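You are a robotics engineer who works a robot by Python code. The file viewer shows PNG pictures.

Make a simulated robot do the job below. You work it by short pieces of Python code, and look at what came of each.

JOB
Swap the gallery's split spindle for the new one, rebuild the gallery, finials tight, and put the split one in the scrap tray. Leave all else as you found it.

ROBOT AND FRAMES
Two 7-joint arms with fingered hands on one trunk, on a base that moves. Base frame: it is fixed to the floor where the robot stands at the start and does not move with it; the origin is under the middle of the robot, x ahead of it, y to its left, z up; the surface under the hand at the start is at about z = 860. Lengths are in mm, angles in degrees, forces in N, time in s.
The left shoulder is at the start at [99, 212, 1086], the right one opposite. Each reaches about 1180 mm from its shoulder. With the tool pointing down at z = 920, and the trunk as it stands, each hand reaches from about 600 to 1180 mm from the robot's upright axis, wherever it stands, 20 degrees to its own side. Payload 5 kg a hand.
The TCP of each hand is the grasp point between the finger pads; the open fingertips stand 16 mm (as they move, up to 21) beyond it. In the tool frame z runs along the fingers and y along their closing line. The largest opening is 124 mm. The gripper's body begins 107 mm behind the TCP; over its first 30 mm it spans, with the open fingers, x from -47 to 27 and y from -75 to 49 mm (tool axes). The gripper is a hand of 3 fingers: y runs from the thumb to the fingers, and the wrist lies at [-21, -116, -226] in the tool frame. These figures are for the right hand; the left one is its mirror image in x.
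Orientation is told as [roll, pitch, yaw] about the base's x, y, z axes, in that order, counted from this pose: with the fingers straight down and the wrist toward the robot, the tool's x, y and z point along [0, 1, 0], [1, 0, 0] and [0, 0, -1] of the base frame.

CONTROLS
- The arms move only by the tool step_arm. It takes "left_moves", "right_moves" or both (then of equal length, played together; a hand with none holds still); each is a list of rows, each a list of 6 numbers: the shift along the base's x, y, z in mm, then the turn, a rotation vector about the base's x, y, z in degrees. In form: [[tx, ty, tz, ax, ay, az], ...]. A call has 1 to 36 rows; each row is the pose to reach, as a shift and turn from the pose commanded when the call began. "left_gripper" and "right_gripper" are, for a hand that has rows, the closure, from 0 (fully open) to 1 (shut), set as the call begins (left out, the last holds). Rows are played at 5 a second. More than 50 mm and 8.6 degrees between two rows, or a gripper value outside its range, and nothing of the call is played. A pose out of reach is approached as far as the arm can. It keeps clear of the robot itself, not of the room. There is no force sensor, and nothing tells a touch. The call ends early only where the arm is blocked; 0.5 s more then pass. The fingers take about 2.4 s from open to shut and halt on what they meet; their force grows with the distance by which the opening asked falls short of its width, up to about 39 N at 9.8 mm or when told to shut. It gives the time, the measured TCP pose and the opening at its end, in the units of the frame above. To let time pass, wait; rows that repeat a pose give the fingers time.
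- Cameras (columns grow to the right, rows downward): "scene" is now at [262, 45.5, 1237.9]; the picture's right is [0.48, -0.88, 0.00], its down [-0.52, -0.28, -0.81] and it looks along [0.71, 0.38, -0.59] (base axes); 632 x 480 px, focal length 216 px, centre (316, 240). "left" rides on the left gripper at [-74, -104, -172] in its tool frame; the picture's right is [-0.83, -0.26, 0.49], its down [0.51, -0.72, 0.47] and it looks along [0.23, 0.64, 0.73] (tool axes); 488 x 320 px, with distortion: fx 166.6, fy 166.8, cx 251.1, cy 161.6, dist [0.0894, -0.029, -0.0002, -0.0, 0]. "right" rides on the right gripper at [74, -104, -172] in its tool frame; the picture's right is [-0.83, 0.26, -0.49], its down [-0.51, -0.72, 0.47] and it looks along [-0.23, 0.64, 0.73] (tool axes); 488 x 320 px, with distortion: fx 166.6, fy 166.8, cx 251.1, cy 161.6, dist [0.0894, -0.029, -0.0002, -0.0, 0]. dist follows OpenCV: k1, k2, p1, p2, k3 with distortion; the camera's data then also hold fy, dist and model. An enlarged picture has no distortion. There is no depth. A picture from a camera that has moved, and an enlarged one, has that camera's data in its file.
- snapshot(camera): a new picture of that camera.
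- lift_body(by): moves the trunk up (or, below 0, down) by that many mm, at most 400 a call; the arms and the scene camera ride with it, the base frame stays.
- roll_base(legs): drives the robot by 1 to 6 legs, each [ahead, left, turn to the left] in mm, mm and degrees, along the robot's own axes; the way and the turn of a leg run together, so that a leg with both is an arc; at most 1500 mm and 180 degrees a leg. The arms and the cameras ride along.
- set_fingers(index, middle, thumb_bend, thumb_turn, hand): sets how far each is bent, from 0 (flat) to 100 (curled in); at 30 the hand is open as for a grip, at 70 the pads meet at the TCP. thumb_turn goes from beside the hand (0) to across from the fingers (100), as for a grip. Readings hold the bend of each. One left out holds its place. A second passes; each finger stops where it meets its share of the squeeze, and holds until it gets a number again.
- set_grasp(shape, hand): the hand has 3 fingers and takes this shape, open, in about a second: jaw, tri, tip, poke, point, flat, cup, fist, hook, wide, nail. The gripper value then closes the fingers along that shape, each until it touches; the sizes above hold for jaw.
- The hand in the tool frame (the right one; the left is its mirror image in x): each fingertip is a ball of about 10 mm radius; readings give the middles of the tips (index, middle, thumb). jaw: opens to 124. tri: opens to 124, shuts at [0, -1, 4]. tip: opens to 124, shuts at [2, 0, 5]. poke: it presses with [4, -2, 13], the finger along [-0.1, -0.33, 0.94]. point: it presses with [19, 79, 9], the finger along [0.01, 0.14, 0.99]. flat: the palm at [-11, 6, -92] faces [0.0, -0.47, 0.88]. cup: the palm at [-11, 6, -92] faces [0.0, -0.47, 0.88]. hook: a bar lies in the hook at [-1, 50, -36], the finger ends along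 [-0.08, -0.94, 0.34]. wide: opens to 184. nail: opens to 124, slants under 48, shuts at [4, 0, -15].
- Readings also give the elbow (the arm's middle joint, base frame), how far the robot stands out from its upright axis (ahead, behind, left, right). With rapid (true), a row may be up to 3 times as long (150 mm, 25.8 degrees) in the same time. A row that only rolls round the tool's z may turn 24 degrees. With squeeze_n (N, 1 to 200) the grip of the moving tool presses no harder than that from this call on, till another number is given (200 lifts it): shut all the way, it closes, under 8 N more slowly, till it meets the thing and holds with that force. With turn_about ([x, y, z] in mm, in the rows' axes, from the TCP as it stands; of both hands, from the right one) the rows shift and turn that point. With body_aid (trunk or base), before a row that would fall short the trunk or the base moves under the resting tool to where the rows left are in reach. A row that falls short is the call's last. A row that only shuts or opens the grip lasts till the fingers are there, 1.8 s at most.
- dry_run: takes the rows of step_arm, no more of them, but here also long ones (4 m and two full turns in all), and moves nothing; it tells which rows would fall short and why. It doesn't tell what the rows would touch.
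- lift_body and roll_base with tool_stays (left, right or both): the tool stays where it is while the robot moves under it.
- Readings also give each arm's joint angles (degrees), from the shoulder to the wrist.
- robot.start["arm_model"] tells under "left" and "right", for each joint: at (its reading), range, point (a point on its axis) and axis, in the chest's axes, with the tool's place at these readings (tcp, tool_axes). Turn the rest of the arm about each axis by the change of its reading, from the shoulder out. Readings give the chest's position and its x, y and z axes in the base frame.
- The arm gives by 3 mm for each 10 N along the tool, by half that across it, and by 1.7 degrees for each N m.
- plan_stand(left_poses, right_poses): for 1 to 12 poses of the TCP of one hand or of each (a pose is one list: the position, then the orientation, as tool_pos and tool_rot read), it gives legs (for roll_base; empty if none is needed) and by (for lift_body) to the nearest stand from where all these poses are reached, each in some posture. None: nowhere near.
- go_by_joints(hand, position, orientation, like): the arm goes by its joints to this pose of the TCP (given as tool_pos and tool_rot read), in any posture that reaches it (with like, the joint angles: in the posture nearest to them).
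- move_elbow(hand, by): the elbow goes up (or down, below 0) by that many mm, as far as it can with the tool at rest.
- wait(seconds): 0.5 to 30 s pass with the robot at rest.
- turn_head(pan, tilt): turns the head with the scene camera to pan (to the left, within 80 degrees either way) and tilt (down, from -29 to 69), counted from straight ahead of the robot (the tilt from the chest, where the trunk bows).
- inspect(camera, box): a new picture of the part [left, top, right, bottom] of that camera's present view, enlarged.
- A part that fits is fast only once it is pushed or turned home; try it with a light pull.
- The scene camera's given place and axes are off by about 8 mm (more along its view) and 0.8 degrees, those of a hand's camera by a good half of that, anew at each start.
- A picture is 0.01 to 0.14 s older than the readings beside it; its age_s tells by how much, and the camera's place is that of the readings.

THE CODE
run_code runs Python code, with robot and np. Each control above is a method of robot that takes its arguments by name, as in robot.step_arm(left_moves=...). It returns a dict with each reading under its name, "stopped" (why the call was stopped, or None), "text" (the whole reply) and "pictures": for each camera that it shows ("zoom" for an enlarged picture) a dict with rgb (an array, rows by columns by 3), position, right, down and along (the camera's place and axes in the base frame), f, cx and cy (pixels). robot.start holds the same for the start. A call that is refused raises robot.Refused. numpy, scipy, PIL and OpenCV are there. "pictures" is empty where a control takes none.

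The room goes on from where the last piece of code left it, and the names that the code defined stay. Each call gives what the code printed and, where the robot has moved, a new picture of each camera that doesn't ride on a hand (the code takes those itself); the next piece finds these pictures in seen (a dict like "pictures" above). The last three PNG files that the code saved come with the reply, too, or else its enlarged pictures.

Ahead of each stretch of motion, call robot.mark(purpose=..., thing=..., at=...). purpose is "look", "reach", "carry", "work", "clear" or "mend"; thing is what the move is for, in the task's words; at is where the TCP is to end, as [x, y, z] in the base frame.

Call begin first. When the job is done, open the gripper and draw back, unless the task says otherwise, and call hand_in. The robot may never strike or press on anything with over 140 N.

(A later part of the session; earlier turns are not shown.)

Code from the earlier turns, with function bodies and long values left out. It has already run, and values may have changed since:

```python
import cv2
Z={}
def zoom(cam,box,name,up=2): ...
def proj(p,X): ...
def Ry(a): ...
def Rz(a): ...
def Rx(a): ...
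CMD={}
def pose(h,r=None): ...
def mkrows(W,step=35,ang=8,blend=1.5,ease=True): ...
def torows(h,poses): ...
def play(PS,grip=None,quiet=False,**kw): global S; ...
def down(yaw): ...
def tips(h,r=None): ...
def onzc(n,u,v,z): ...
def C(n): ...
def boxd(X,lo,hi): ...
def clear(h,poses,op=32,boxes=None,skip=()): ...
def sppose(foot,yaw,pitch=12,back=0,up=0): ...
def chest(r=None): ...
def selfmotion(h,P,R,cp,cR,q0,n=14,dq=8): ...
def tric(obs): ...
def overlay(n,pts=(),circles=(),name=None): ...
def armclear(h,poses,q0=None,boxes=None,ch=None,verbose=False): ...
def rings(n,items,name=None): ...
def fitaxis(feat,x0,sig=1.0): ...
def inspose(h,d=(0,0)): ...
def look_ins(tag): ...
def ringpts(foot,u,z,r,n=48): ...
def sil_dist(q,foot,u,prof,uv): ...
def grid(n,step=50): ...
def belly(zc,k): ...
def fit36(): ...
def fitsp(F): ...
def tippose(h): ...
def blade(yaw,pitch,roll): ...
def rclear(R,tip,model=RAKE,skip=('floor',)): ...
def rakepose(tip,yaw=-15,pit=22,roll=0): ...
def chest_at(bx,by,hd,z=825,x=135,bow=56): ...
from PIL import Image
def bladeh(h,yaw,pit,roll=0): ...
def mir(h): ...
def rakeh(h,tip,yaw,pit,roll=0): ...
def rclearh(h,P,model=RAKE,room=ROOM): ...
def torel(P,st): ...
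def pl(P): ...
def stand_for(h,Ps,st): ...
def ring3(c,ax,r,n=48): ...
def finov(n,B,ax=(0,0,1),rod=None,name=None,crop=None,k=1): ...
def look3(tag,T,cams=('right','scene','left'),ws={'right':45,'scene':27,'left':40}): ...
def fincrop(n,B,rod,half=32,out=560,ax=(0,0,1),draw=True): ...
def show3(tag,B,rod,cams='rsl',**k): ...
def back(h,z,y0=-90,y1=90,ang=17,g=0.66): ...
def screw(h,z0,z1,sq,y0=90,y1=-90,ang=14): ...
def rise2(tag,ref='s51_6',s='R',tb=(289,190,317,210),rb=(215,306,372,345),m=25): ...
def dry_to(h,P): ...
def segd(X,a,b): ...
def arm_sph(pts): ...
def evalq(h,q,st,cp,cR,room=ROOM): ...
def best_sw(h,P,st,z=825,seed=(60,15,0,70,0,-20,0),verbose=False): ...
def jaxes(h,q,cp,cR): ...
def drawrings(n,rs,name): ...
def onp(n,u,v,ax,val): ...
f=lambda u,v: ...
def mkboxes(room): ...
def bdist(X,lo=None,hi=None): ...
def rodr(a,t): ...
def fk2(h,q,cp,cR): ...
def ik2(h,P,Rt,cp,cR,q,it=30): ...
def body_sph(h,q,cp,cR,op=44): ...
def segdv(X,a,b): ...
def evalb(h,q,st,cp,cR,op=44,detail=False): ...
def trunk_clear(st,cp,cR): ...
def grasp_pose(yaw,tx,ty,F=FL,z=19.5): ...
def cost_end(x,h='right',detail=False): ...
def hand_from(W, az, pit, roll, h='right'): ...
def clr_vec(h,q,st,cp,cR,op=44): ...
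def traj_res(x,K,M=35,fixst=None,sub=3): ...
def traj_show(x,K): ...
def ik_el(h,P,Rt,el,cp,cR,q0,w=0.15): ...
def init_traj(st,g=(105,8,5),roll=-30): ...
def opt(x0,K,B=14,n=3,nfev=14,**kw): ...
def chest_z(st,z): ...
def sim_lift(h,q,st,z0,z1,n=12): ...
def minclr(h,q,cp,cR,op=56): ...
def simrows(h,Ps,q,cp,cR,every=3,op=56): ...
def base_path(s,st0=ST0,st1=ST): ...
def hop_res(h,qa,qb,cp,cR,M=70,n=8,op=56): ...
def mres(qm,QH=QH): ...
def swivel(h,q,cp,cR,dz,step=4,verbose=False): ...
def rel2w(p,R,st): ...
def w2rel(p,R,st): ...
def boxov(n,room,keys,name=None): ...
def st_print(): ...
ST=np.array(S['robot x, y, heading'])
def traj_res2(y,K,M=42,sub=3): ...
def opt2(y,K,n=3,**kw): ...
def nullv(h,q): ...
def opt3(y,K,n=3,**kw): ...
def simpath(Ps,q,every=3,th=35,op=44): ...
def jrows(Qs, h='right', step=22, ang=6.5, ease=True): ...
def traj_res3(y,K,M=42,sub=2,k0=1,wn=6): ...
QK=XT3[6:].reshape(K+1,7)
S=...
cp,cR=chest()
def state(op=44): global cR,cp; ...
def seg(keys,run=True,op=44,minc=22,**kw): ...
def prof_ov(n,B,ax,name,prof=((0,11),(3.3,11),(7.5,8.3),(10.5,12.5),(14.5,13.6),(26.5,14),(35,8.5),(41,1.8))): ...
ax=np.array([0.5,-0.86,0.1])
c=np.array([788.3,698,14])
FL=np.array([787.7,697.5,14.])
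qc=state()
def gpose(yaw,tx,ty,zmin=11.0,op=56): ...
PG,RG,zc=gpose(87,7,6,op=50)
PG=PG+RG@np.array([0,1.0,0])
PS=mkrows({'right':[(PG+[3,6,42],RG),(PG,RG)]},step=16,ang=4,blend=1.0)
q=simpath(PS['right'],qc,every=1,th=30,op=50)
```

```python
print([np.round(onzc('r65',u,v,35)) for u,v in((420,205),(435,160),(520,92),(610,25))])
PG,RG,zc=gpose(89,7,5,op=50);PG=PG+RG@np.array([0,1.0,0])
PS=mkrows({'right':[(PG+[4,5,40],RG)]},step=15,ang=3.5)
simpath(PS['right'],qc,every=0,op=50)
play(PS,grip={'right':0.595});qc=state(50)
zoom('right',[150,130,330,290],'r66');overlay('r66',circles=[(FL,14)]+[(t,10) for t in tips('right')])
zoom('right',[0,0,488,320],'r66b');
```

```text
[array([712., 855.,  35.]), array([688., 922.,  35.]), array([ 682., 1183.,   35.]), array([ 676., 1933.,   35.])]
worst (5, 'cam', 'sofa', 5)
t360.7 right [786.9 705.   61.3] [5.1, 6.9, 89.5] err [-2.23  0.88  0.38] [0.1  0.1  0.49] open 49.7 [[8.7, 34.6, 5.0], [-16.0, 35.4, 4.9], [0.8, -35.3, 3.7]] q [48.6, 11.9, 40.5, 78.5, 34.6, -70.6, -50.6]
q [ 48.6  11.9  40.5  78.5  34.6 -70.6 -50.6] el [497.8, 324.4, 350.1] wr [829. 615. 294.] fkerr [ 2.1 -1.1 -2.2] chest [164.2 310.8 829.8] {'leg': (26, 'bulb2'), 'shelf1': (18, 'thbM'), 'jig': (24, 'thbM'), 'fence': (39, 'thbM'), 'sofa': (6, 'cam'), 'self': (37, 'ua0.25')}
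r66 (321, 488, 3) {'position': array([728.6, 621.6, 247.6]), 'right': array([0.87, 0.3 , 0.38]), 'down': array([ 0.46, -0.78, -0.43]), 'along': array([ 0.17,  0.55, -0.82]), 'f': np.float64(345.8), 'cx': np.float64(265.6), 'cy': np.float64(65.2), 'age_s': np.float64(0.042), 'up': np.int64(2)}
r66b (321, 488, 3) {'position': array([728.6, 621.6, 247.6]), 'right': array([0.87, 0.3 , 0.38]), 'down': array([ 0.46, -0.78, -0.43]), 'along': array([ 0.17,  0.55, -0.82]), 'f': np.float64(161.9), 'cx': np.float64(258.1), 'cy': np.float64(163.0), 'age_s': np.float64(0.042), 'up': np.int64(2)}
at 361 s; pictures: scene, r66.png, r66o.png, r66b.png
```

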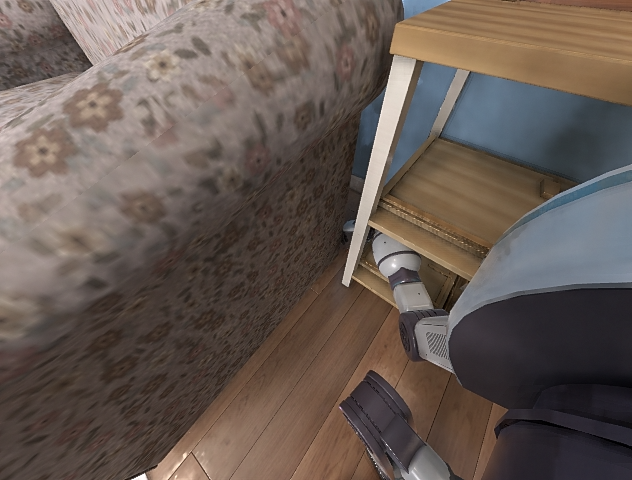

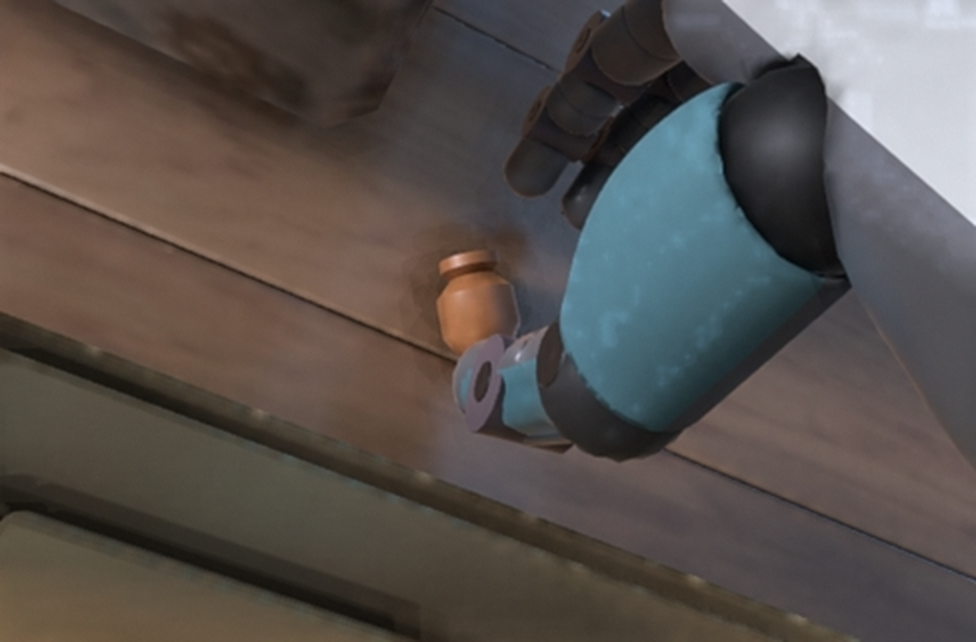

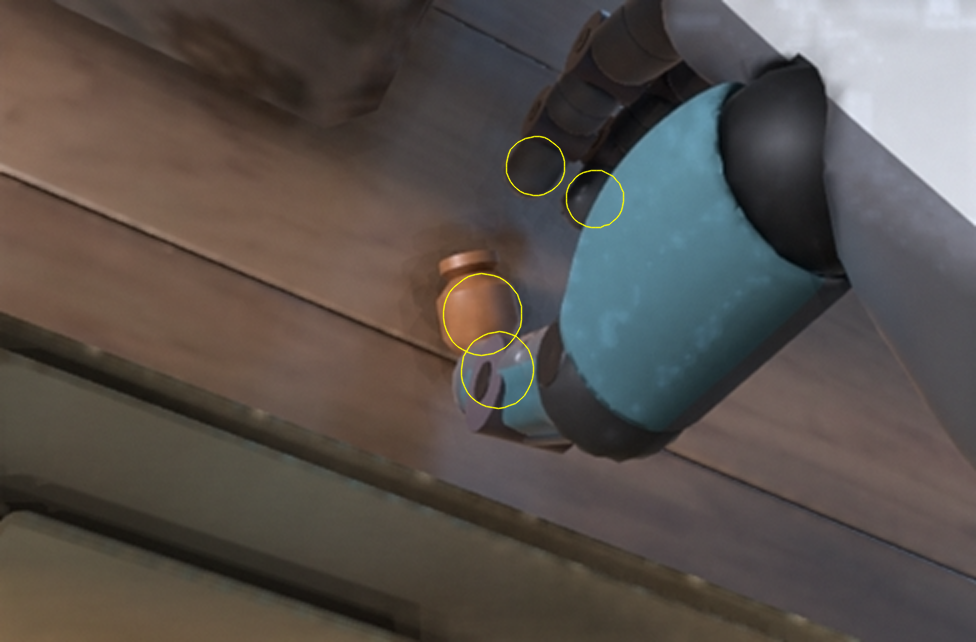

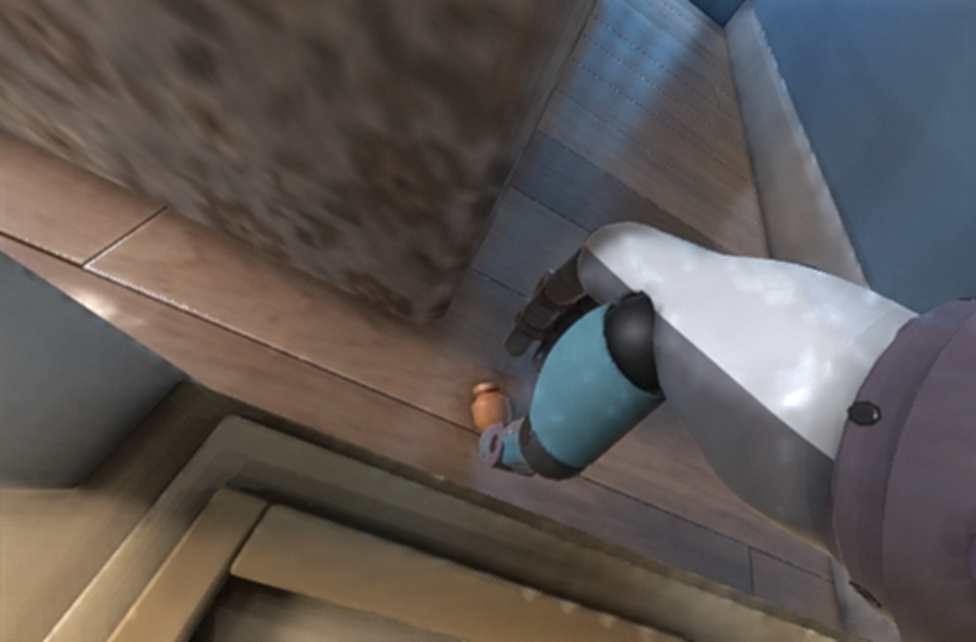

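```python
print(tric([('r65b',297,335),('r66',478,313)]))
PG2=PG+[-0.5,0,0.5]
PS=mkrows({'right':[(PG2,RG)]},step=9)
simpath(PS['right'],qc,every=0,op=50)
play(PS);qc=state(50);print(np.round(tips('right'),1))
zoom('right',[185,140,295,240],'r67');overlay('r67',circles=[(FL,14)]+[(t,10) for t in tips('right')])
```

```text
(array([787.09, 698.77,  10.2 ]), array([0.51, 0.51]))
worst (6, 'cam', 'sofa', 0)
t362.4 right [783.8 699.9  21.1] [5.0, 7.0, 89.1] err [-0.83  0.78 -0.32] [-0.   0.   0.1] open 49.7 [[8.7, 34.6, 5.0], [-16.0, 35.4, 4.9], [0.8, -35.3, 3.7]] q [47.5, 13.4, 37.3, 73.4, 37.2, -64.7, -50.7]
q [ 47.5  13.4  37.3  73.4  37.2 -64.7 -50.7] el [509.6, 313.2, 356.3] wr [824. 612. 256.] fkerr [ 1.2  0.4 -0.8] chest [164.2 310.8 829.7] {'leg': (32, 'bulb1'), 'shelf1': (15, 'thbM'), 'jig': (19, 'palm2'), 'fence': (17, 'heel'), 'sofa': (9, 'cam'), 'floor': (41, 'midP'), 'self': (45, 'ua0.25')}
[[775.2 733.9  12.7]
 [799.9 734.   10.6]
 [782.1 664.4  21.8]]
r67 (321, 488, 3) {'position': array([724.2, 618.7, 209.9]), 'right': array([0.88, 0.3 , 0.38]), 'down': array([ 0.45, -0.79, -0.42]), 'along': array([ 0.18,  0.54, -0.82]), 'f': np.float64(542.9), 'cx': np.float64(279.2), 'cy': np.float64(70.2), 'age_s': np.float64(0.043), 'up': np.int64(2)}
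at 362 s; pictures: scene, r67.png, r67o.png
```

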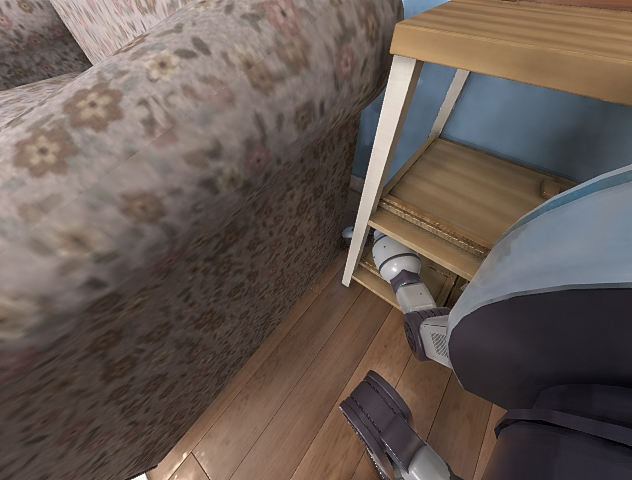

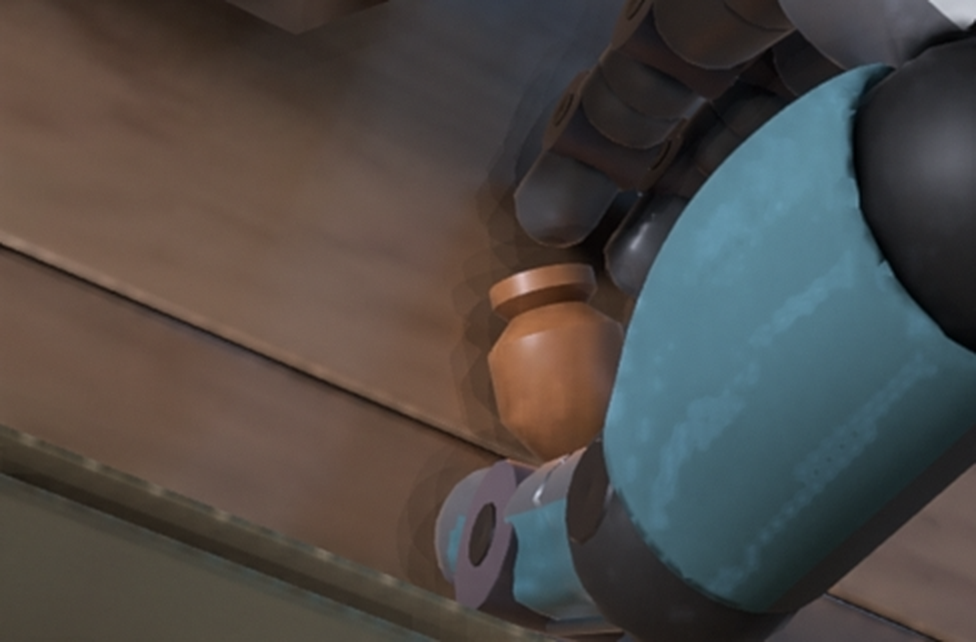

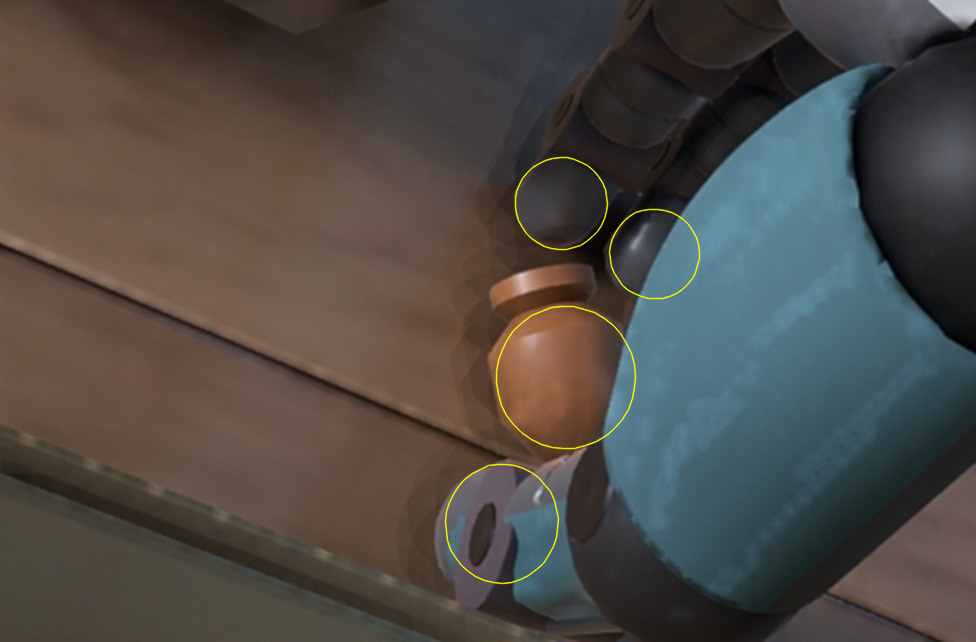

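```python
play({'right':[CMD['right']]*4},grip={'right':1},squeeze_n=6);print(np.round(tips('right'),1),S['right_bend'])
zoom('right',[195,150,285,230],'r68');overlay('r68',circles=[(t,10) for t in tips('right')])
```

```text
t364.4 right [783.8 699.9  20.8] [5.0, 7.0, 89.1] err [-0.83  0.78 -0.62] [-0.   0.   0.1] open 27.0 [[8.8, 23.7, 4.8], [-16.0, 20.5, 4.8], [0.1, -23.9, 2.5]] q [47.5, 13.4, 37.3, 73.4, 37.2, -64.7, -50.7]
[[775.  723.1  13.9]
 [799.6 719.2  12.2]
 [783.1 675.9  21.2]] [62.0, 63.0, 61.0, 100.0]
r68 (321, 488, 3) {'position': array([724.2, 618.8, 209.7]), 'right': array([0.88, 0.3 , 0.38]), 'down': array([ 0.45, -0.79, -0.42]), 'along': array([ 0.18,  0.54, -0.82]), 'f': np.float64(677.7), 'cx': np.float64(288.2), 'cy': np.float64(46.9), 'age_s': np.float64(0.012), 'up': np.int64(2)}
at 364 s; pictures: scene, r68.png, r68o.png
```

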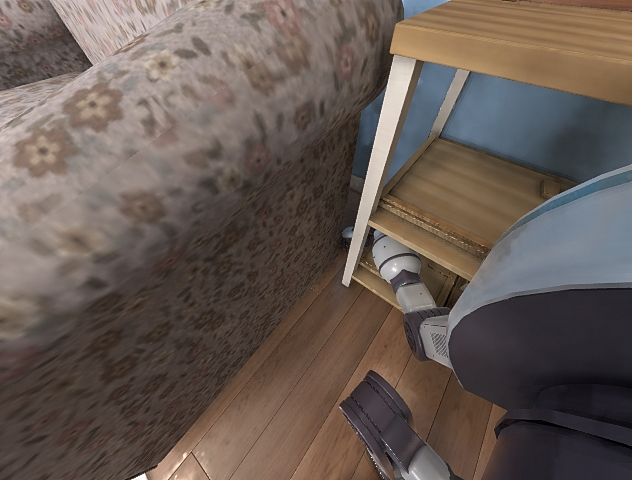

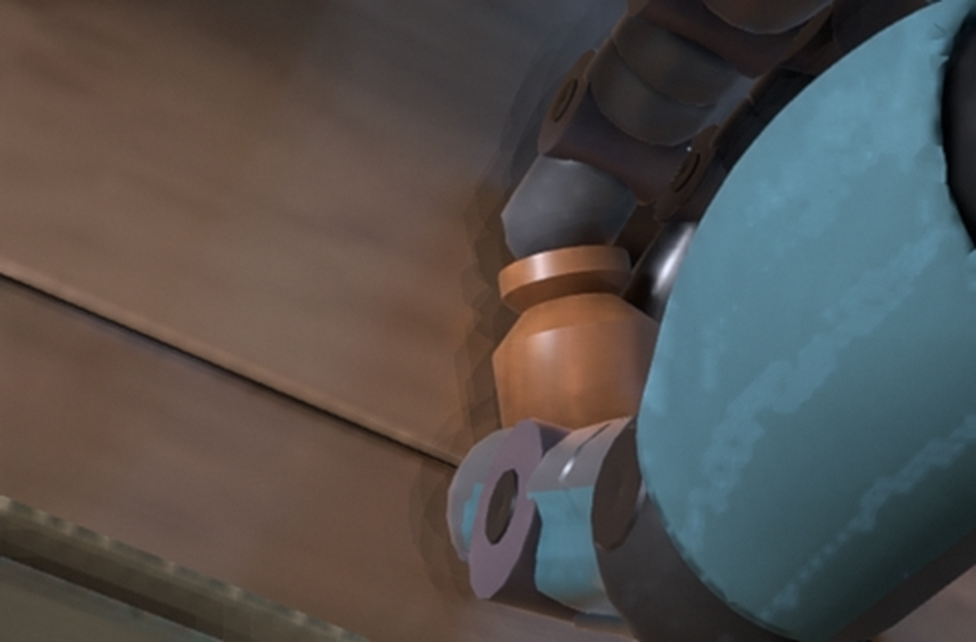

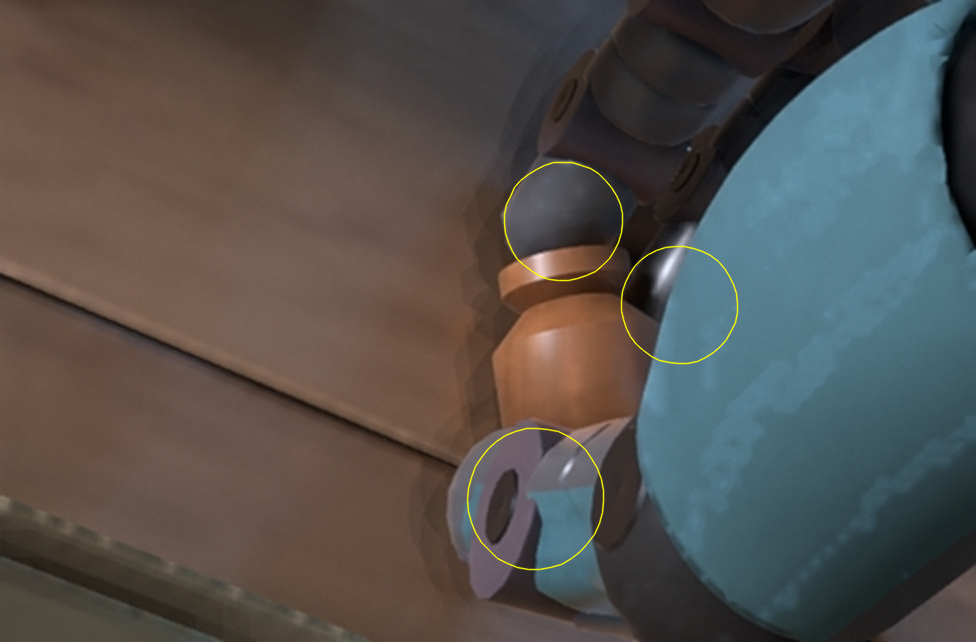

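```python
p,R=CMD['right']
play({'right':[(p+[0.1*dz,0.12*dz,dz],R) for dz in(3,8,15,23,29,32)]});qc=state(30);print(S['right_bend'])
zoom('right',[195,150,285,230],'r69');
Image.fromarray(np.hstack([Z['r68']['rgb'],Z['r69']['rgb']])).resize((1464,481),Image.LANCZOS).save('a.png')
```

```text
t366.0 right [787.1 702.5  53.4] [5.0, 7.0, 89.1] err [-0.73 -0.46 -0.02] [-0.   0.   0.1] open 25.9 [[7.8, 23.1, 4.4], [-16.0, 20.5, 4.8], [0.1, -23.9, 2.5]] q [46.9, 13.9, 37.2, 77.6, 36.9, -67.9, -48.0]
q [ 46.9  13.9  37.2  77.6  36.9 -67.9 -48. ] el [512.7, 309.7, 357.3] wr [828. 615. 287.] fkerr [ 1.2  1.  -2.1] chest [164.2 310.8 829.7] {'leg': (33, 'bulb2'), 'shelf1': (22, 'thbM'), 'jig': (26, 'thbB'), 'fence': (39, 'thbB'), 'sofa': (6, 'cam'), 'self': (48, 'ua0.25')}
[62.0, 63.0, 62.0, 100.0]
r69 (321, 488, 3) {'position': array([727.7, 622.6, 240.6]), 'right': array([0.87, 0.3 , 0.38]), 'down': array([ 0.45, -0.79, -0.42]), 'along': array([ 0.17,  0.54, -0.82]), 'f': np.float64(677.7), 'cx': np.float64(288.2), 'cy': np.float64(46.9), 'age_s': np.float64(0.014), 'up': np.int64(2)}
at 366 s; pictures: scene, r69.png, a.png
```

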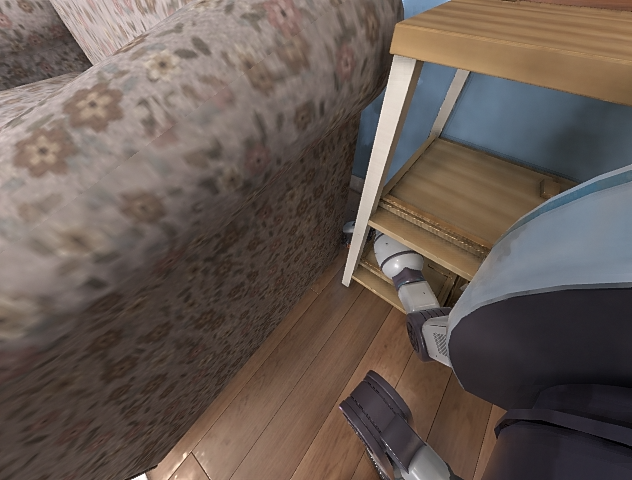

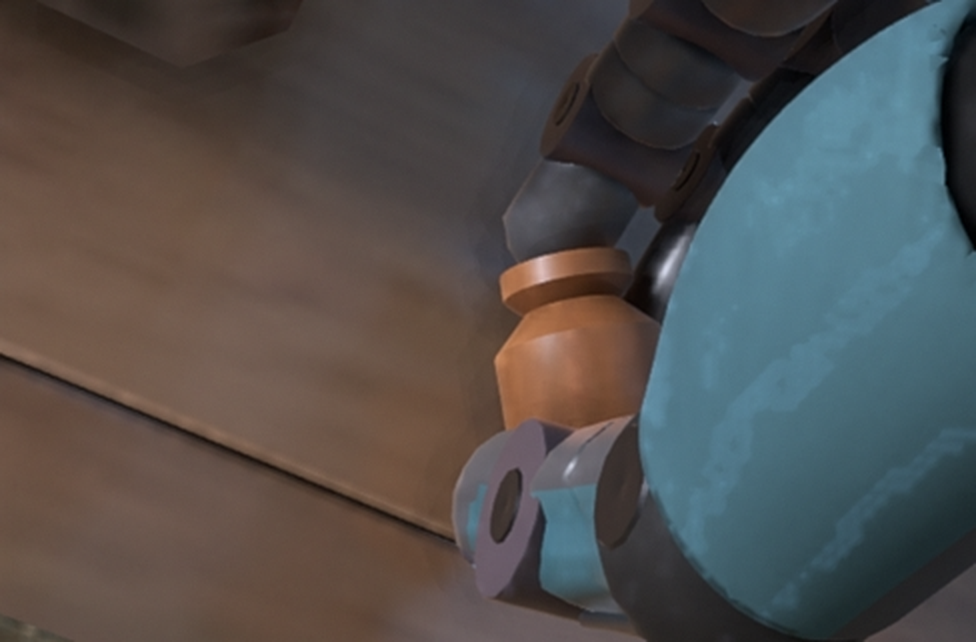

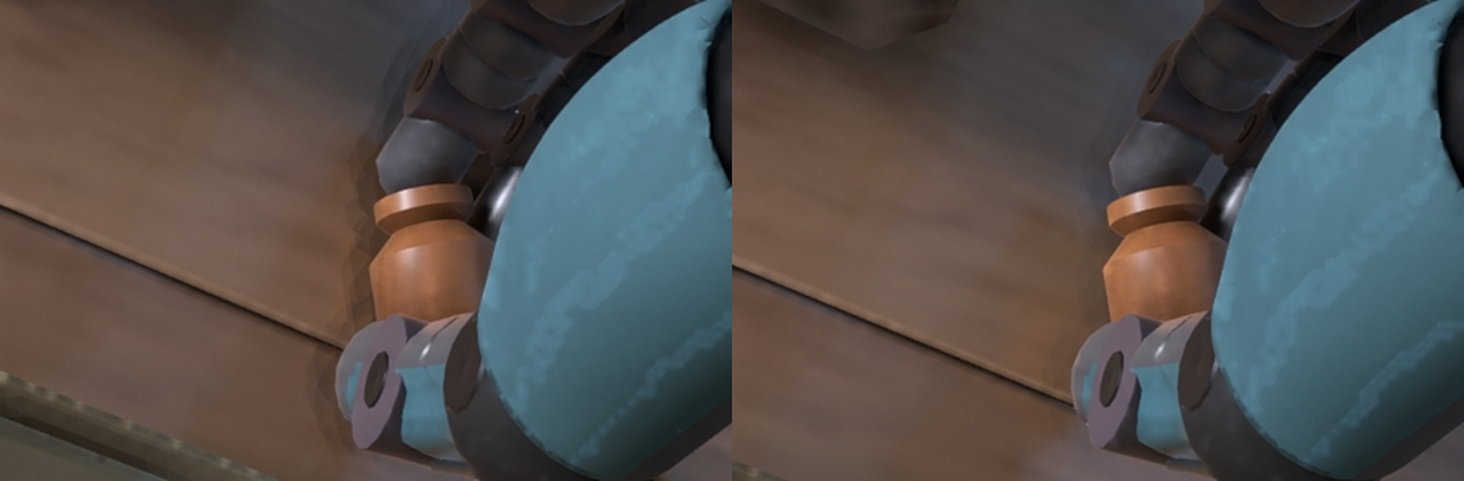

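```python
def gripchk(n,ref='r69'):
    zoom('right',[195,150,285,230],n);Image.fromarray(np.hstack([Z[ref]['rgb'],Z[n]['rgb']])).resize((1464,481),Image.LANCZOS).save('a.png')
robot.mark(purpose='mend',thing='fallen left finial',at=[580,486,207])
seg([QK[7]+(QK[8]-QK[7])*0.45,QK[7],QK[6],QK[5]],op=30,minc=5);gripchk('r70')
```

```text
19 rows; sim end [ 35.  16.  32.  92.  -0. -23. -71.] [520. 213. 366.] worst (5, 'cam', 'sofa', 0)
every row is in reach
t370.2 right [981.  686.9 216.7] [-73.7, 16.0, 100.9] err [-0.11 -0.7   1.33] [-0.18 -0.14  0.04] open 26.8 [[7.8, 23.1, 4.4], [-14.9, 19.5, 4.7], [0.1, -23.0, 2.5]] q [34.4, 16.4, 32.1, 92.1, -0.7, -23.4, -70.3]
q [ 34.4  16.4  32.1  92.1  -0.7 -23.4 -70.3] el [519.0, 211.1, 366.6] wr [791. 561. 327.] fkerr [-0.4  0.8 -2.1] chest [164.2 310.8 829.9] {'fence': (39, 'cam'), 'shelf2': (48, 'bulb2'), 'sofa': (48, 'wr-')}
r70 (321, 488, 3) {'position': array([818.7, 547.9, 221.3]), 'right': array([-0.33,  0.46,  0.83]), 'down': array([ 0.7 , -0.47,  0.54]), 'along': array([ 0.64,  0.76, -0.16]), 'f': np.float64(677.7), 'cx': np.float64(288.2), 'cy': np.float64(46.9), 'age_s': np.float64(0.019), 'up': np.int64(2)}
at 370 s; pictures: scene, r70.png, a.png
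```

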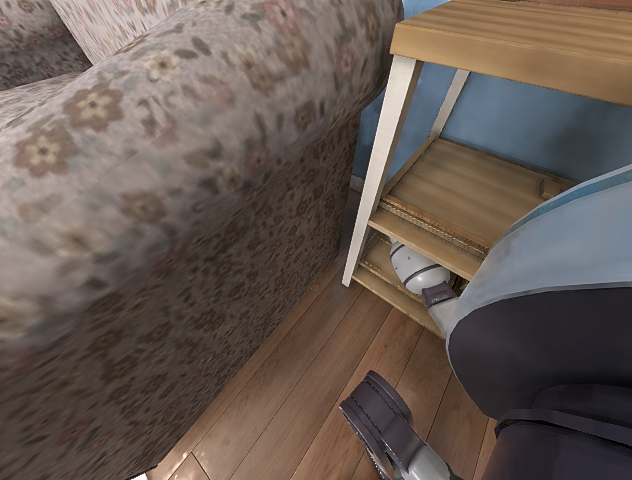

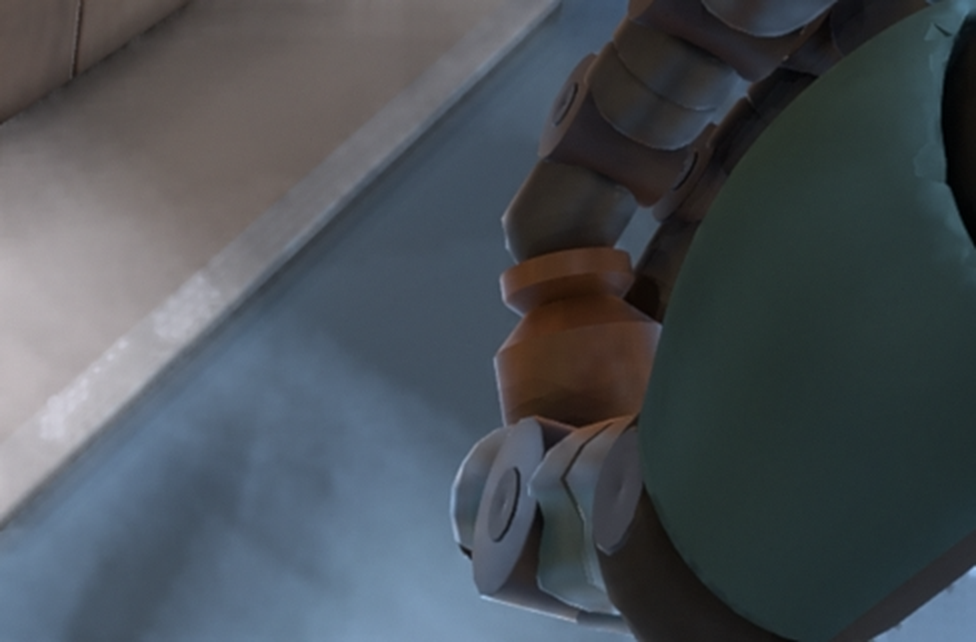

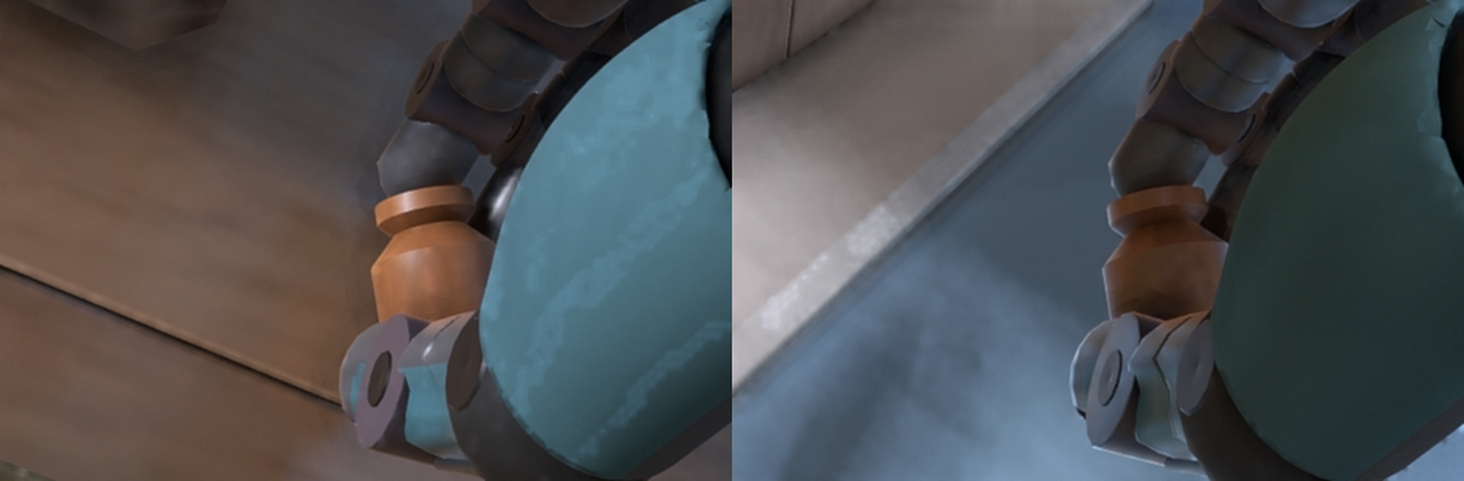

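```python
seg([QK[4],QK[3]],op=30);gripchk('r71')
```

```text
13 rows; sim end [ 14.   5.  35. 110.   2.   5. -63.] [416.  61. 402.] worst (39, 'cam', 'fence', 0)
every row is in reach
t373.3 right [862.  584.6 293.2] [-85.7, -4.5, 108.0] err [-0.93  0.78 -0.58] [ 0.   -0.2   0.04] open 24.0 [[9.3, 22.1, 4.8], [-16.4, 19.7, 4.4], [0.6, -23.7, 3.4]] q [14.7, 5.1, 35.0, 109.2, -0.1, 5.7, -61.9]
q [ 14.7   5.1  35.  109.2  -0.1   5.7 -61.9] el [413.1, 60.4, 400.3] wr [687. 403. 321.] fkerr [ 0.8  0.1 -1.1] chest [164.2 310.8 829.9] {'fence': (36, 'cam'), 'shelf2': (46, 'bulb2'), 'sofa': (48, 'kn2'), 'self': (12, 'ua0.25')}
r71 (321, 488, 3) {'position': array([725.3, 434.2, 223. ]), 'right': array([-0.47,  0.05,  0.88]), 'down': array([ 0.72, -0.56,  0.41]), 'along': array([0.52, 0.83, 0.23]), 'f': np.float64(677.7), 'cx': np.float64(288.2), 'cy': np.float64(46.9), 'age_s': np.float64(0.023), 'up': np.int64(2)}
at 373 s; pictures: scene, r71.png, a.png
```

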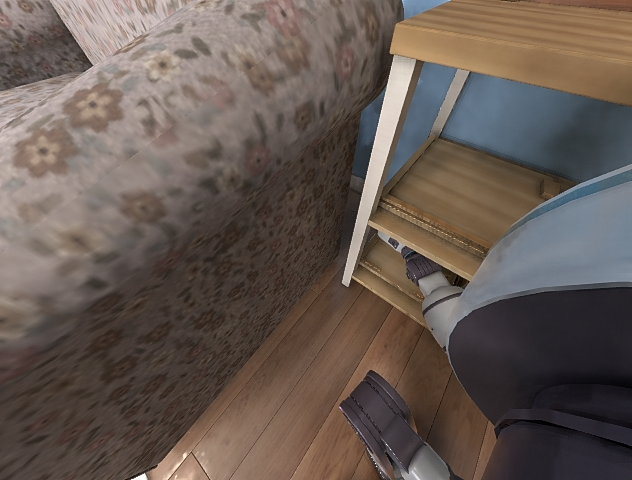

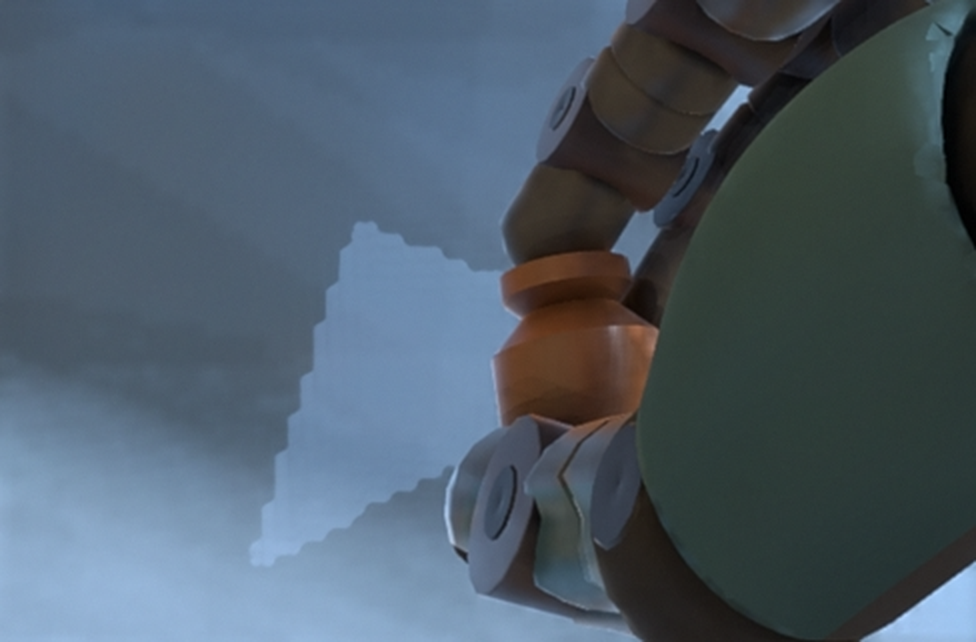

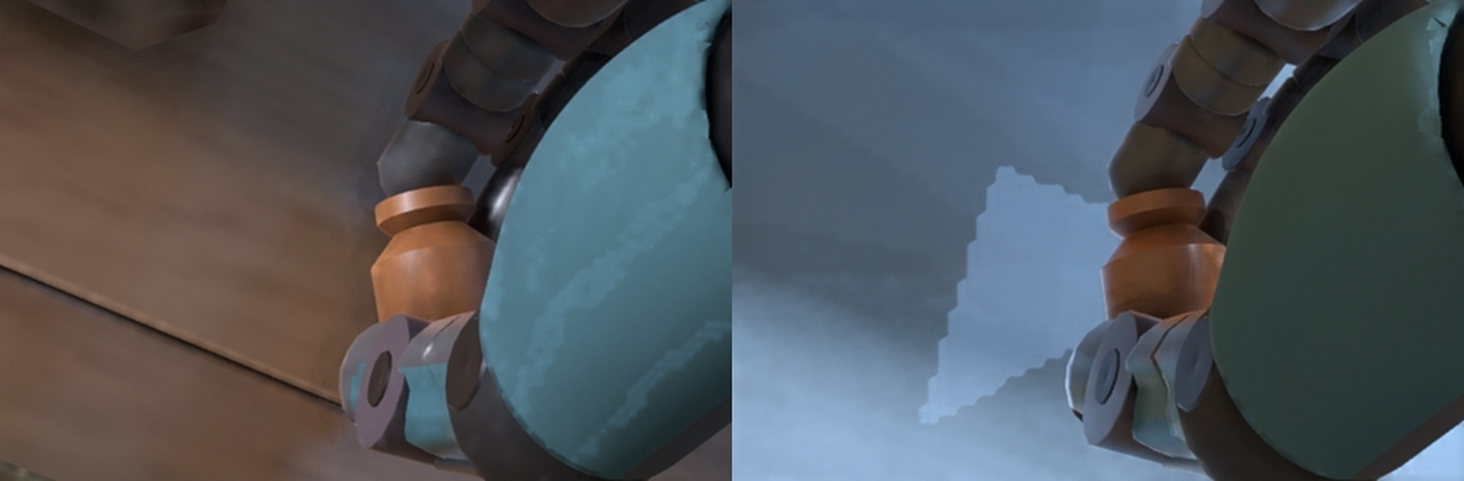

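```python
qc=state(30)
for F,psi in(((500,500),100),((510,520),105),((480,520),100)):
    Rs=down(psi)@Rx(7)@Ry(5);Ps_=np.r_[np.array(F)-(Rs@np.array([-3,0,4.5]))[:2],22.]
    K1=fk2('right',QK[1],cp,cR)[:2];K2=fk2('right',QK[2],cp,cR)[:2];K15=fk2('right',(QK[2]+QK[1])/2,cp,cR)[:2]
    PSo=mkrows({'right':[fk2('right',(QK[2]+QK[3])/2,cp,cR)[:2],K2,K15,K1,(Ps_+[15,-5,90],Rs@Ry(-8)@Rx(-12)),(Ps_+[0,0,12],Rs)]},step=24,ang=6.5,blend=1.0)
    print(F,psi,len(PSo['right']));q=simpath(PSo['right'],qc,every=6,op=30)
    Rg=down(psi-57)@Ry(10);Pg=np.r_[np.array(F)-(Rg@np.array([-3,0,4.5]))[:2],18.]
    sv=CMD['right'];CMD['right']=(Ps_,Rs);P2=mkrows({'right':[(Pg,Rg)]})['right'];CMD['right']=sv
    q=simpath(P2,q,every=9,op=56)
    print(robot.dry_run(right_moves=torows('right',PSo['right'][::2]+P2[::2]+P2[-1:]))['text'].split('\n')[0])
```

```text
q [ 14.7   5.1  35.  109.2  -0.1   5.7 -61.9] el [413.1, 60.4, 400.3] wr [687. 403. 321.] fkerr [ 0.8  0.1 -1.1] chest [164.2 310.8 829.9] {'fence': (36, 'cam'), 'shelf2': (46, 'bulb2'), 'sofa': (48, 'kn2'), 'self': (12, 'ua0.25')}
(500, 500) 100 25
5 [  2   3  29 116  10   6 -50] [763 531 249] el [387 -18 457] {'self': (2, 'ua0.25')}
11 [ -7   2  20 121  17   6 -42] [633 500 214] el [365 -71 513] {'self': (-4, 'ua0.25')}
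17 [ -8  10  13 124  27 -16 -32] [542 491 153] el [430 -75 523] {}
23 [  6  19   6 112  36 -42 -22] [499 500  43] el [508  11 457] {}
24 [  7  19   6 110  36 -43 -22] [497 500  34] el [509  19 451] {}
worst (34, 'midP', 'leg', 7)
8 [ 12 -22  28 110  10 -31   2] [499 502  18] el [189  82 432] {'self': (-157, 'ua0.25')}
worst (42, 'midP', 'floor', 0)
every row is in reach
(510, 520) 105 25
5 [  2   3  29 116  10   6 -50] [762 530 248] el [386 -18 458] {'self': (2, 'ua0.25')}
11 [ -7   2  19 121  17   6 -42] [631 499 213] el [365 -72 514] {'self': (-4, 'ua0.25')}
17 [ -7  14  12 123  28 -17 -31] [547 502 152] el [462 -68 521] {}
23 [  8  26   3 110  39 -41 -22] [509 519  43] el [560  36 461] {'shelf2': (-13, 'elb')}
24 [  9  26   2 108  39 -42 -22] [507 520  34] el [561  44 455] {'shelf2': (-14, 'elb')}
worst (-14, 'elb', 'shelf2', 24)
8 [ 12 -16  25 109  11 -33   4] [508 521  18] el [236  70 419] {'self': (-119, 'ua0.25')}
worst (2, 'elb', 'shelf2', 0)
every row is in reach
(480, 520) 100 25
5 [  2   3  29 116  10   6 -50] [763 531 249] el [387 -18 457] {'self': (2, 'ua0.25')}
11 [ -7   2  20 121  17   6 -42] [633 500 214] el [365 -71 513] {'self': (-4, 'ua0.25')}
17 [ -7   8  13 124  26 -18 -33] [531 502 153] el [415 -68 511] {'self': (32, 'ua0.25')}
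23 [  8  15   6 112  33 -45 -24] [479 520  43] el [477  24 437] {}
24 [  9  15   6 110  33 -46 -23] [477 520  34] el [478  32 432] {}
worst (34, 'midP', 'leg', 7)
8 [ 13 -23  26 110   5 -31   6] [479 522  18] el [182  91 430] {'self': (-163, 'ua0.25')}
worst (42, 'midP', 'sofa', 0)
every row is in reach
at 373 s; pictures: scene
```

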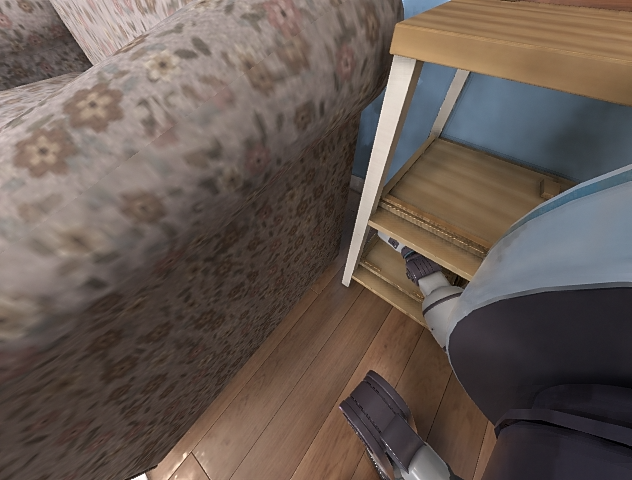

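```python
F=(490,510);psi=100
Rs=down(psi)@Rx(7)@Ry(5);Ps_=np.r_[np.array(F)-(Rs@np.array([-3,0,4.5]))[:2],21.6]
robot.mark(purpose='mend',thing='fallen left finial',at=[float(v) for v in Ps_])
PSo=mkrows({'right':[fk2('right',(QK[2]+QK[3])/2,cp,cR)[:2],K2,K15,K1,(Ps_+[18,-8,90],Rs@Ry(-8)@Rx(-12)),(Ps_+[0,0,8],Rs)]},step=24,ang=6.5,blend=1.0)
PSo['right']+=[(Ps_+[0,0,3],Rs),(Ps_,Rs)]
simpath(PSo['right'],qc,every=0,op=30);play(PSo);qc=state(30);gripchk('r72');print(np.round(tips('right'),1))
```

```text
worst (34, 'midP', 'leg', 7)
t379.0 right [485.9 510.9  22.5] [4.9, 6.9, 100.3] err [-1.44  0.78  0.9 ] [ 0.12 -0.08  0.31] open 24.8 [[8.6, 22.2, 4.3], [-15.7, 19.5, 3.7], [0.6, -23.7, 3.4]] q [9.1, 16.1, 6.2, 108.2, 35.2, -44.1, -25.1]
q [  9.1  16.1   6.2 108.2  35.2 -44.1 -25.1] el [483.2, 33.7, 436.7] wr [543. 432. 256.] fkerr [ 1.9  0.4 -2. ] chest [164.2 310.7 830.2] {'floor': (41, 'midP')}
r72 (321, 488, 3) {'position': array([443.9, 418.1, 210.9]), 'right': array([0.8 , 0.46, 0.38]), 'down': array([ 0.6 , -0.68, -0.42]), 'along': array([ 0.07,  0.57, -0.82]), 'f': np.float64(677.7), 'cx': np.float64(288.2), 'cy': np.float64(46.9), 'age_s': np.float64(0.029), 'up': np.int64(2)}
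[[473.2 530.6  16.3]
 [497.6 532.1  15.2]
 [489.3 487.2  22. ]]
at 379 s; pictures: scene, r72.png, a.png
```

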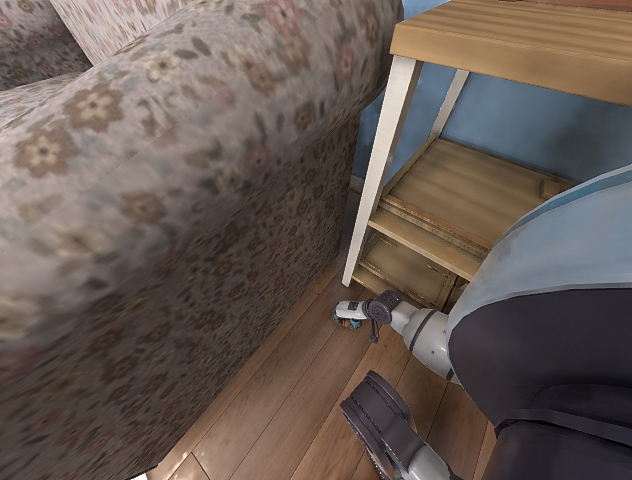

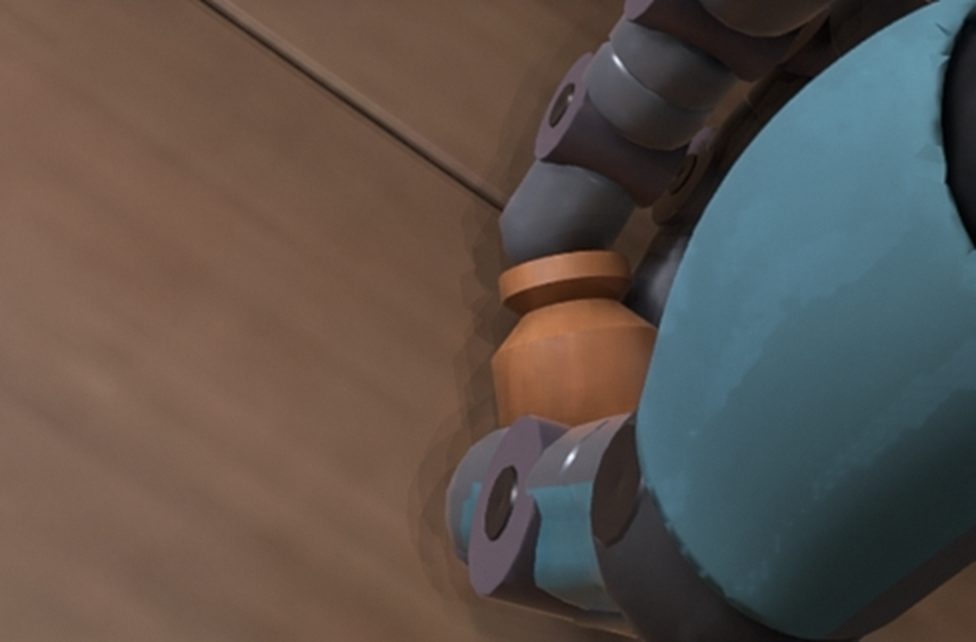

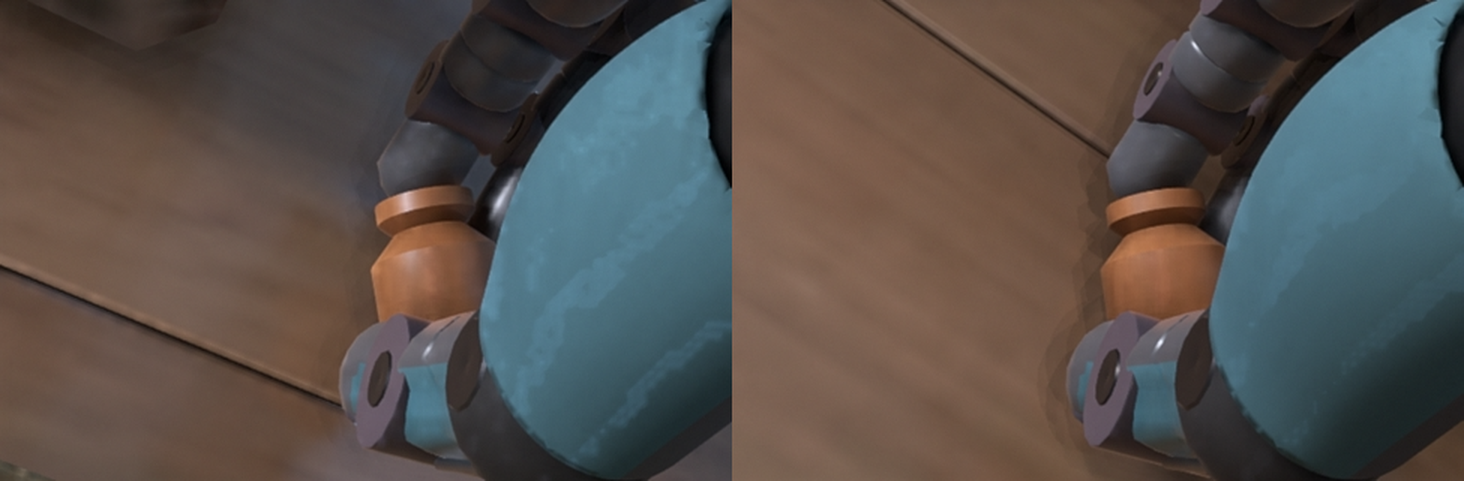

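```python
p,R=CMD['right']
play({'right':[(p-[0,0,0.6],R),(p-[0,0,0.6],R)]},grip={'right':0.53})
zoom('right',[195,150,285,230],'r73');zoom('scene',[325,300,375,340],'s73')
c=np.array([489.,510,14]);ax=Rz(-47)@np.array([1.,0,0]);prof_ov('r73',c-20.5*ax,ax,'r73o');print(np.round(tips('right'),1))
```

```text
t380.8 right [486.3 510.4  22. ] [4.9, 7.0, 100.2] err [-1.04  0.28  1.  ] [ 0.02 -0.1   0.21] open 58.8 [[8.0, 38.5, 4.7], [-15.1, 39.1, 3.8], [1.3, -41.2, 3.7]] q [9.0, 16.0, 6.2, 108.2, 35.1, -43.8, -25.2]
r73 (321, 488, 3) {'position': array([443.1, 418.6, 208.5]), 'right': array([0.8 , 0.46, 0.39]), 'down': array([ 0.6 , -0.68, -0.42]), 'along': array([ 0.07,  0.57, -0.82]), 'f': np.float64(677.7), 'cx': np.float64(288.2), 'cy': np.float64(46.9), 'age_s': np.float64(0.031), 'up': np.int64(2)}
s73 (480, 632, 3) {'position': array([235.7, 468. , 922.1]), 'right': array([ 0.63, -0.78,  0.  ]), 'down': array([-0.64, -0.52, -0.57]), 'along': array([ 0.45,  0.36, -0.82]), 'f': np.float64(2597.3), 'cx': np.float64(-92.0), 'cy': np.float64(-720.0), 'age_s': np.float64(0.03), 'up': np.int64(2)}
[[471.4 546.   13.3]
 [494.  550.6  12.2]
 [492.  469.4  23.5]]
at 381 s; pictures: scene, r73.png, s73.png, r73o.png
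```

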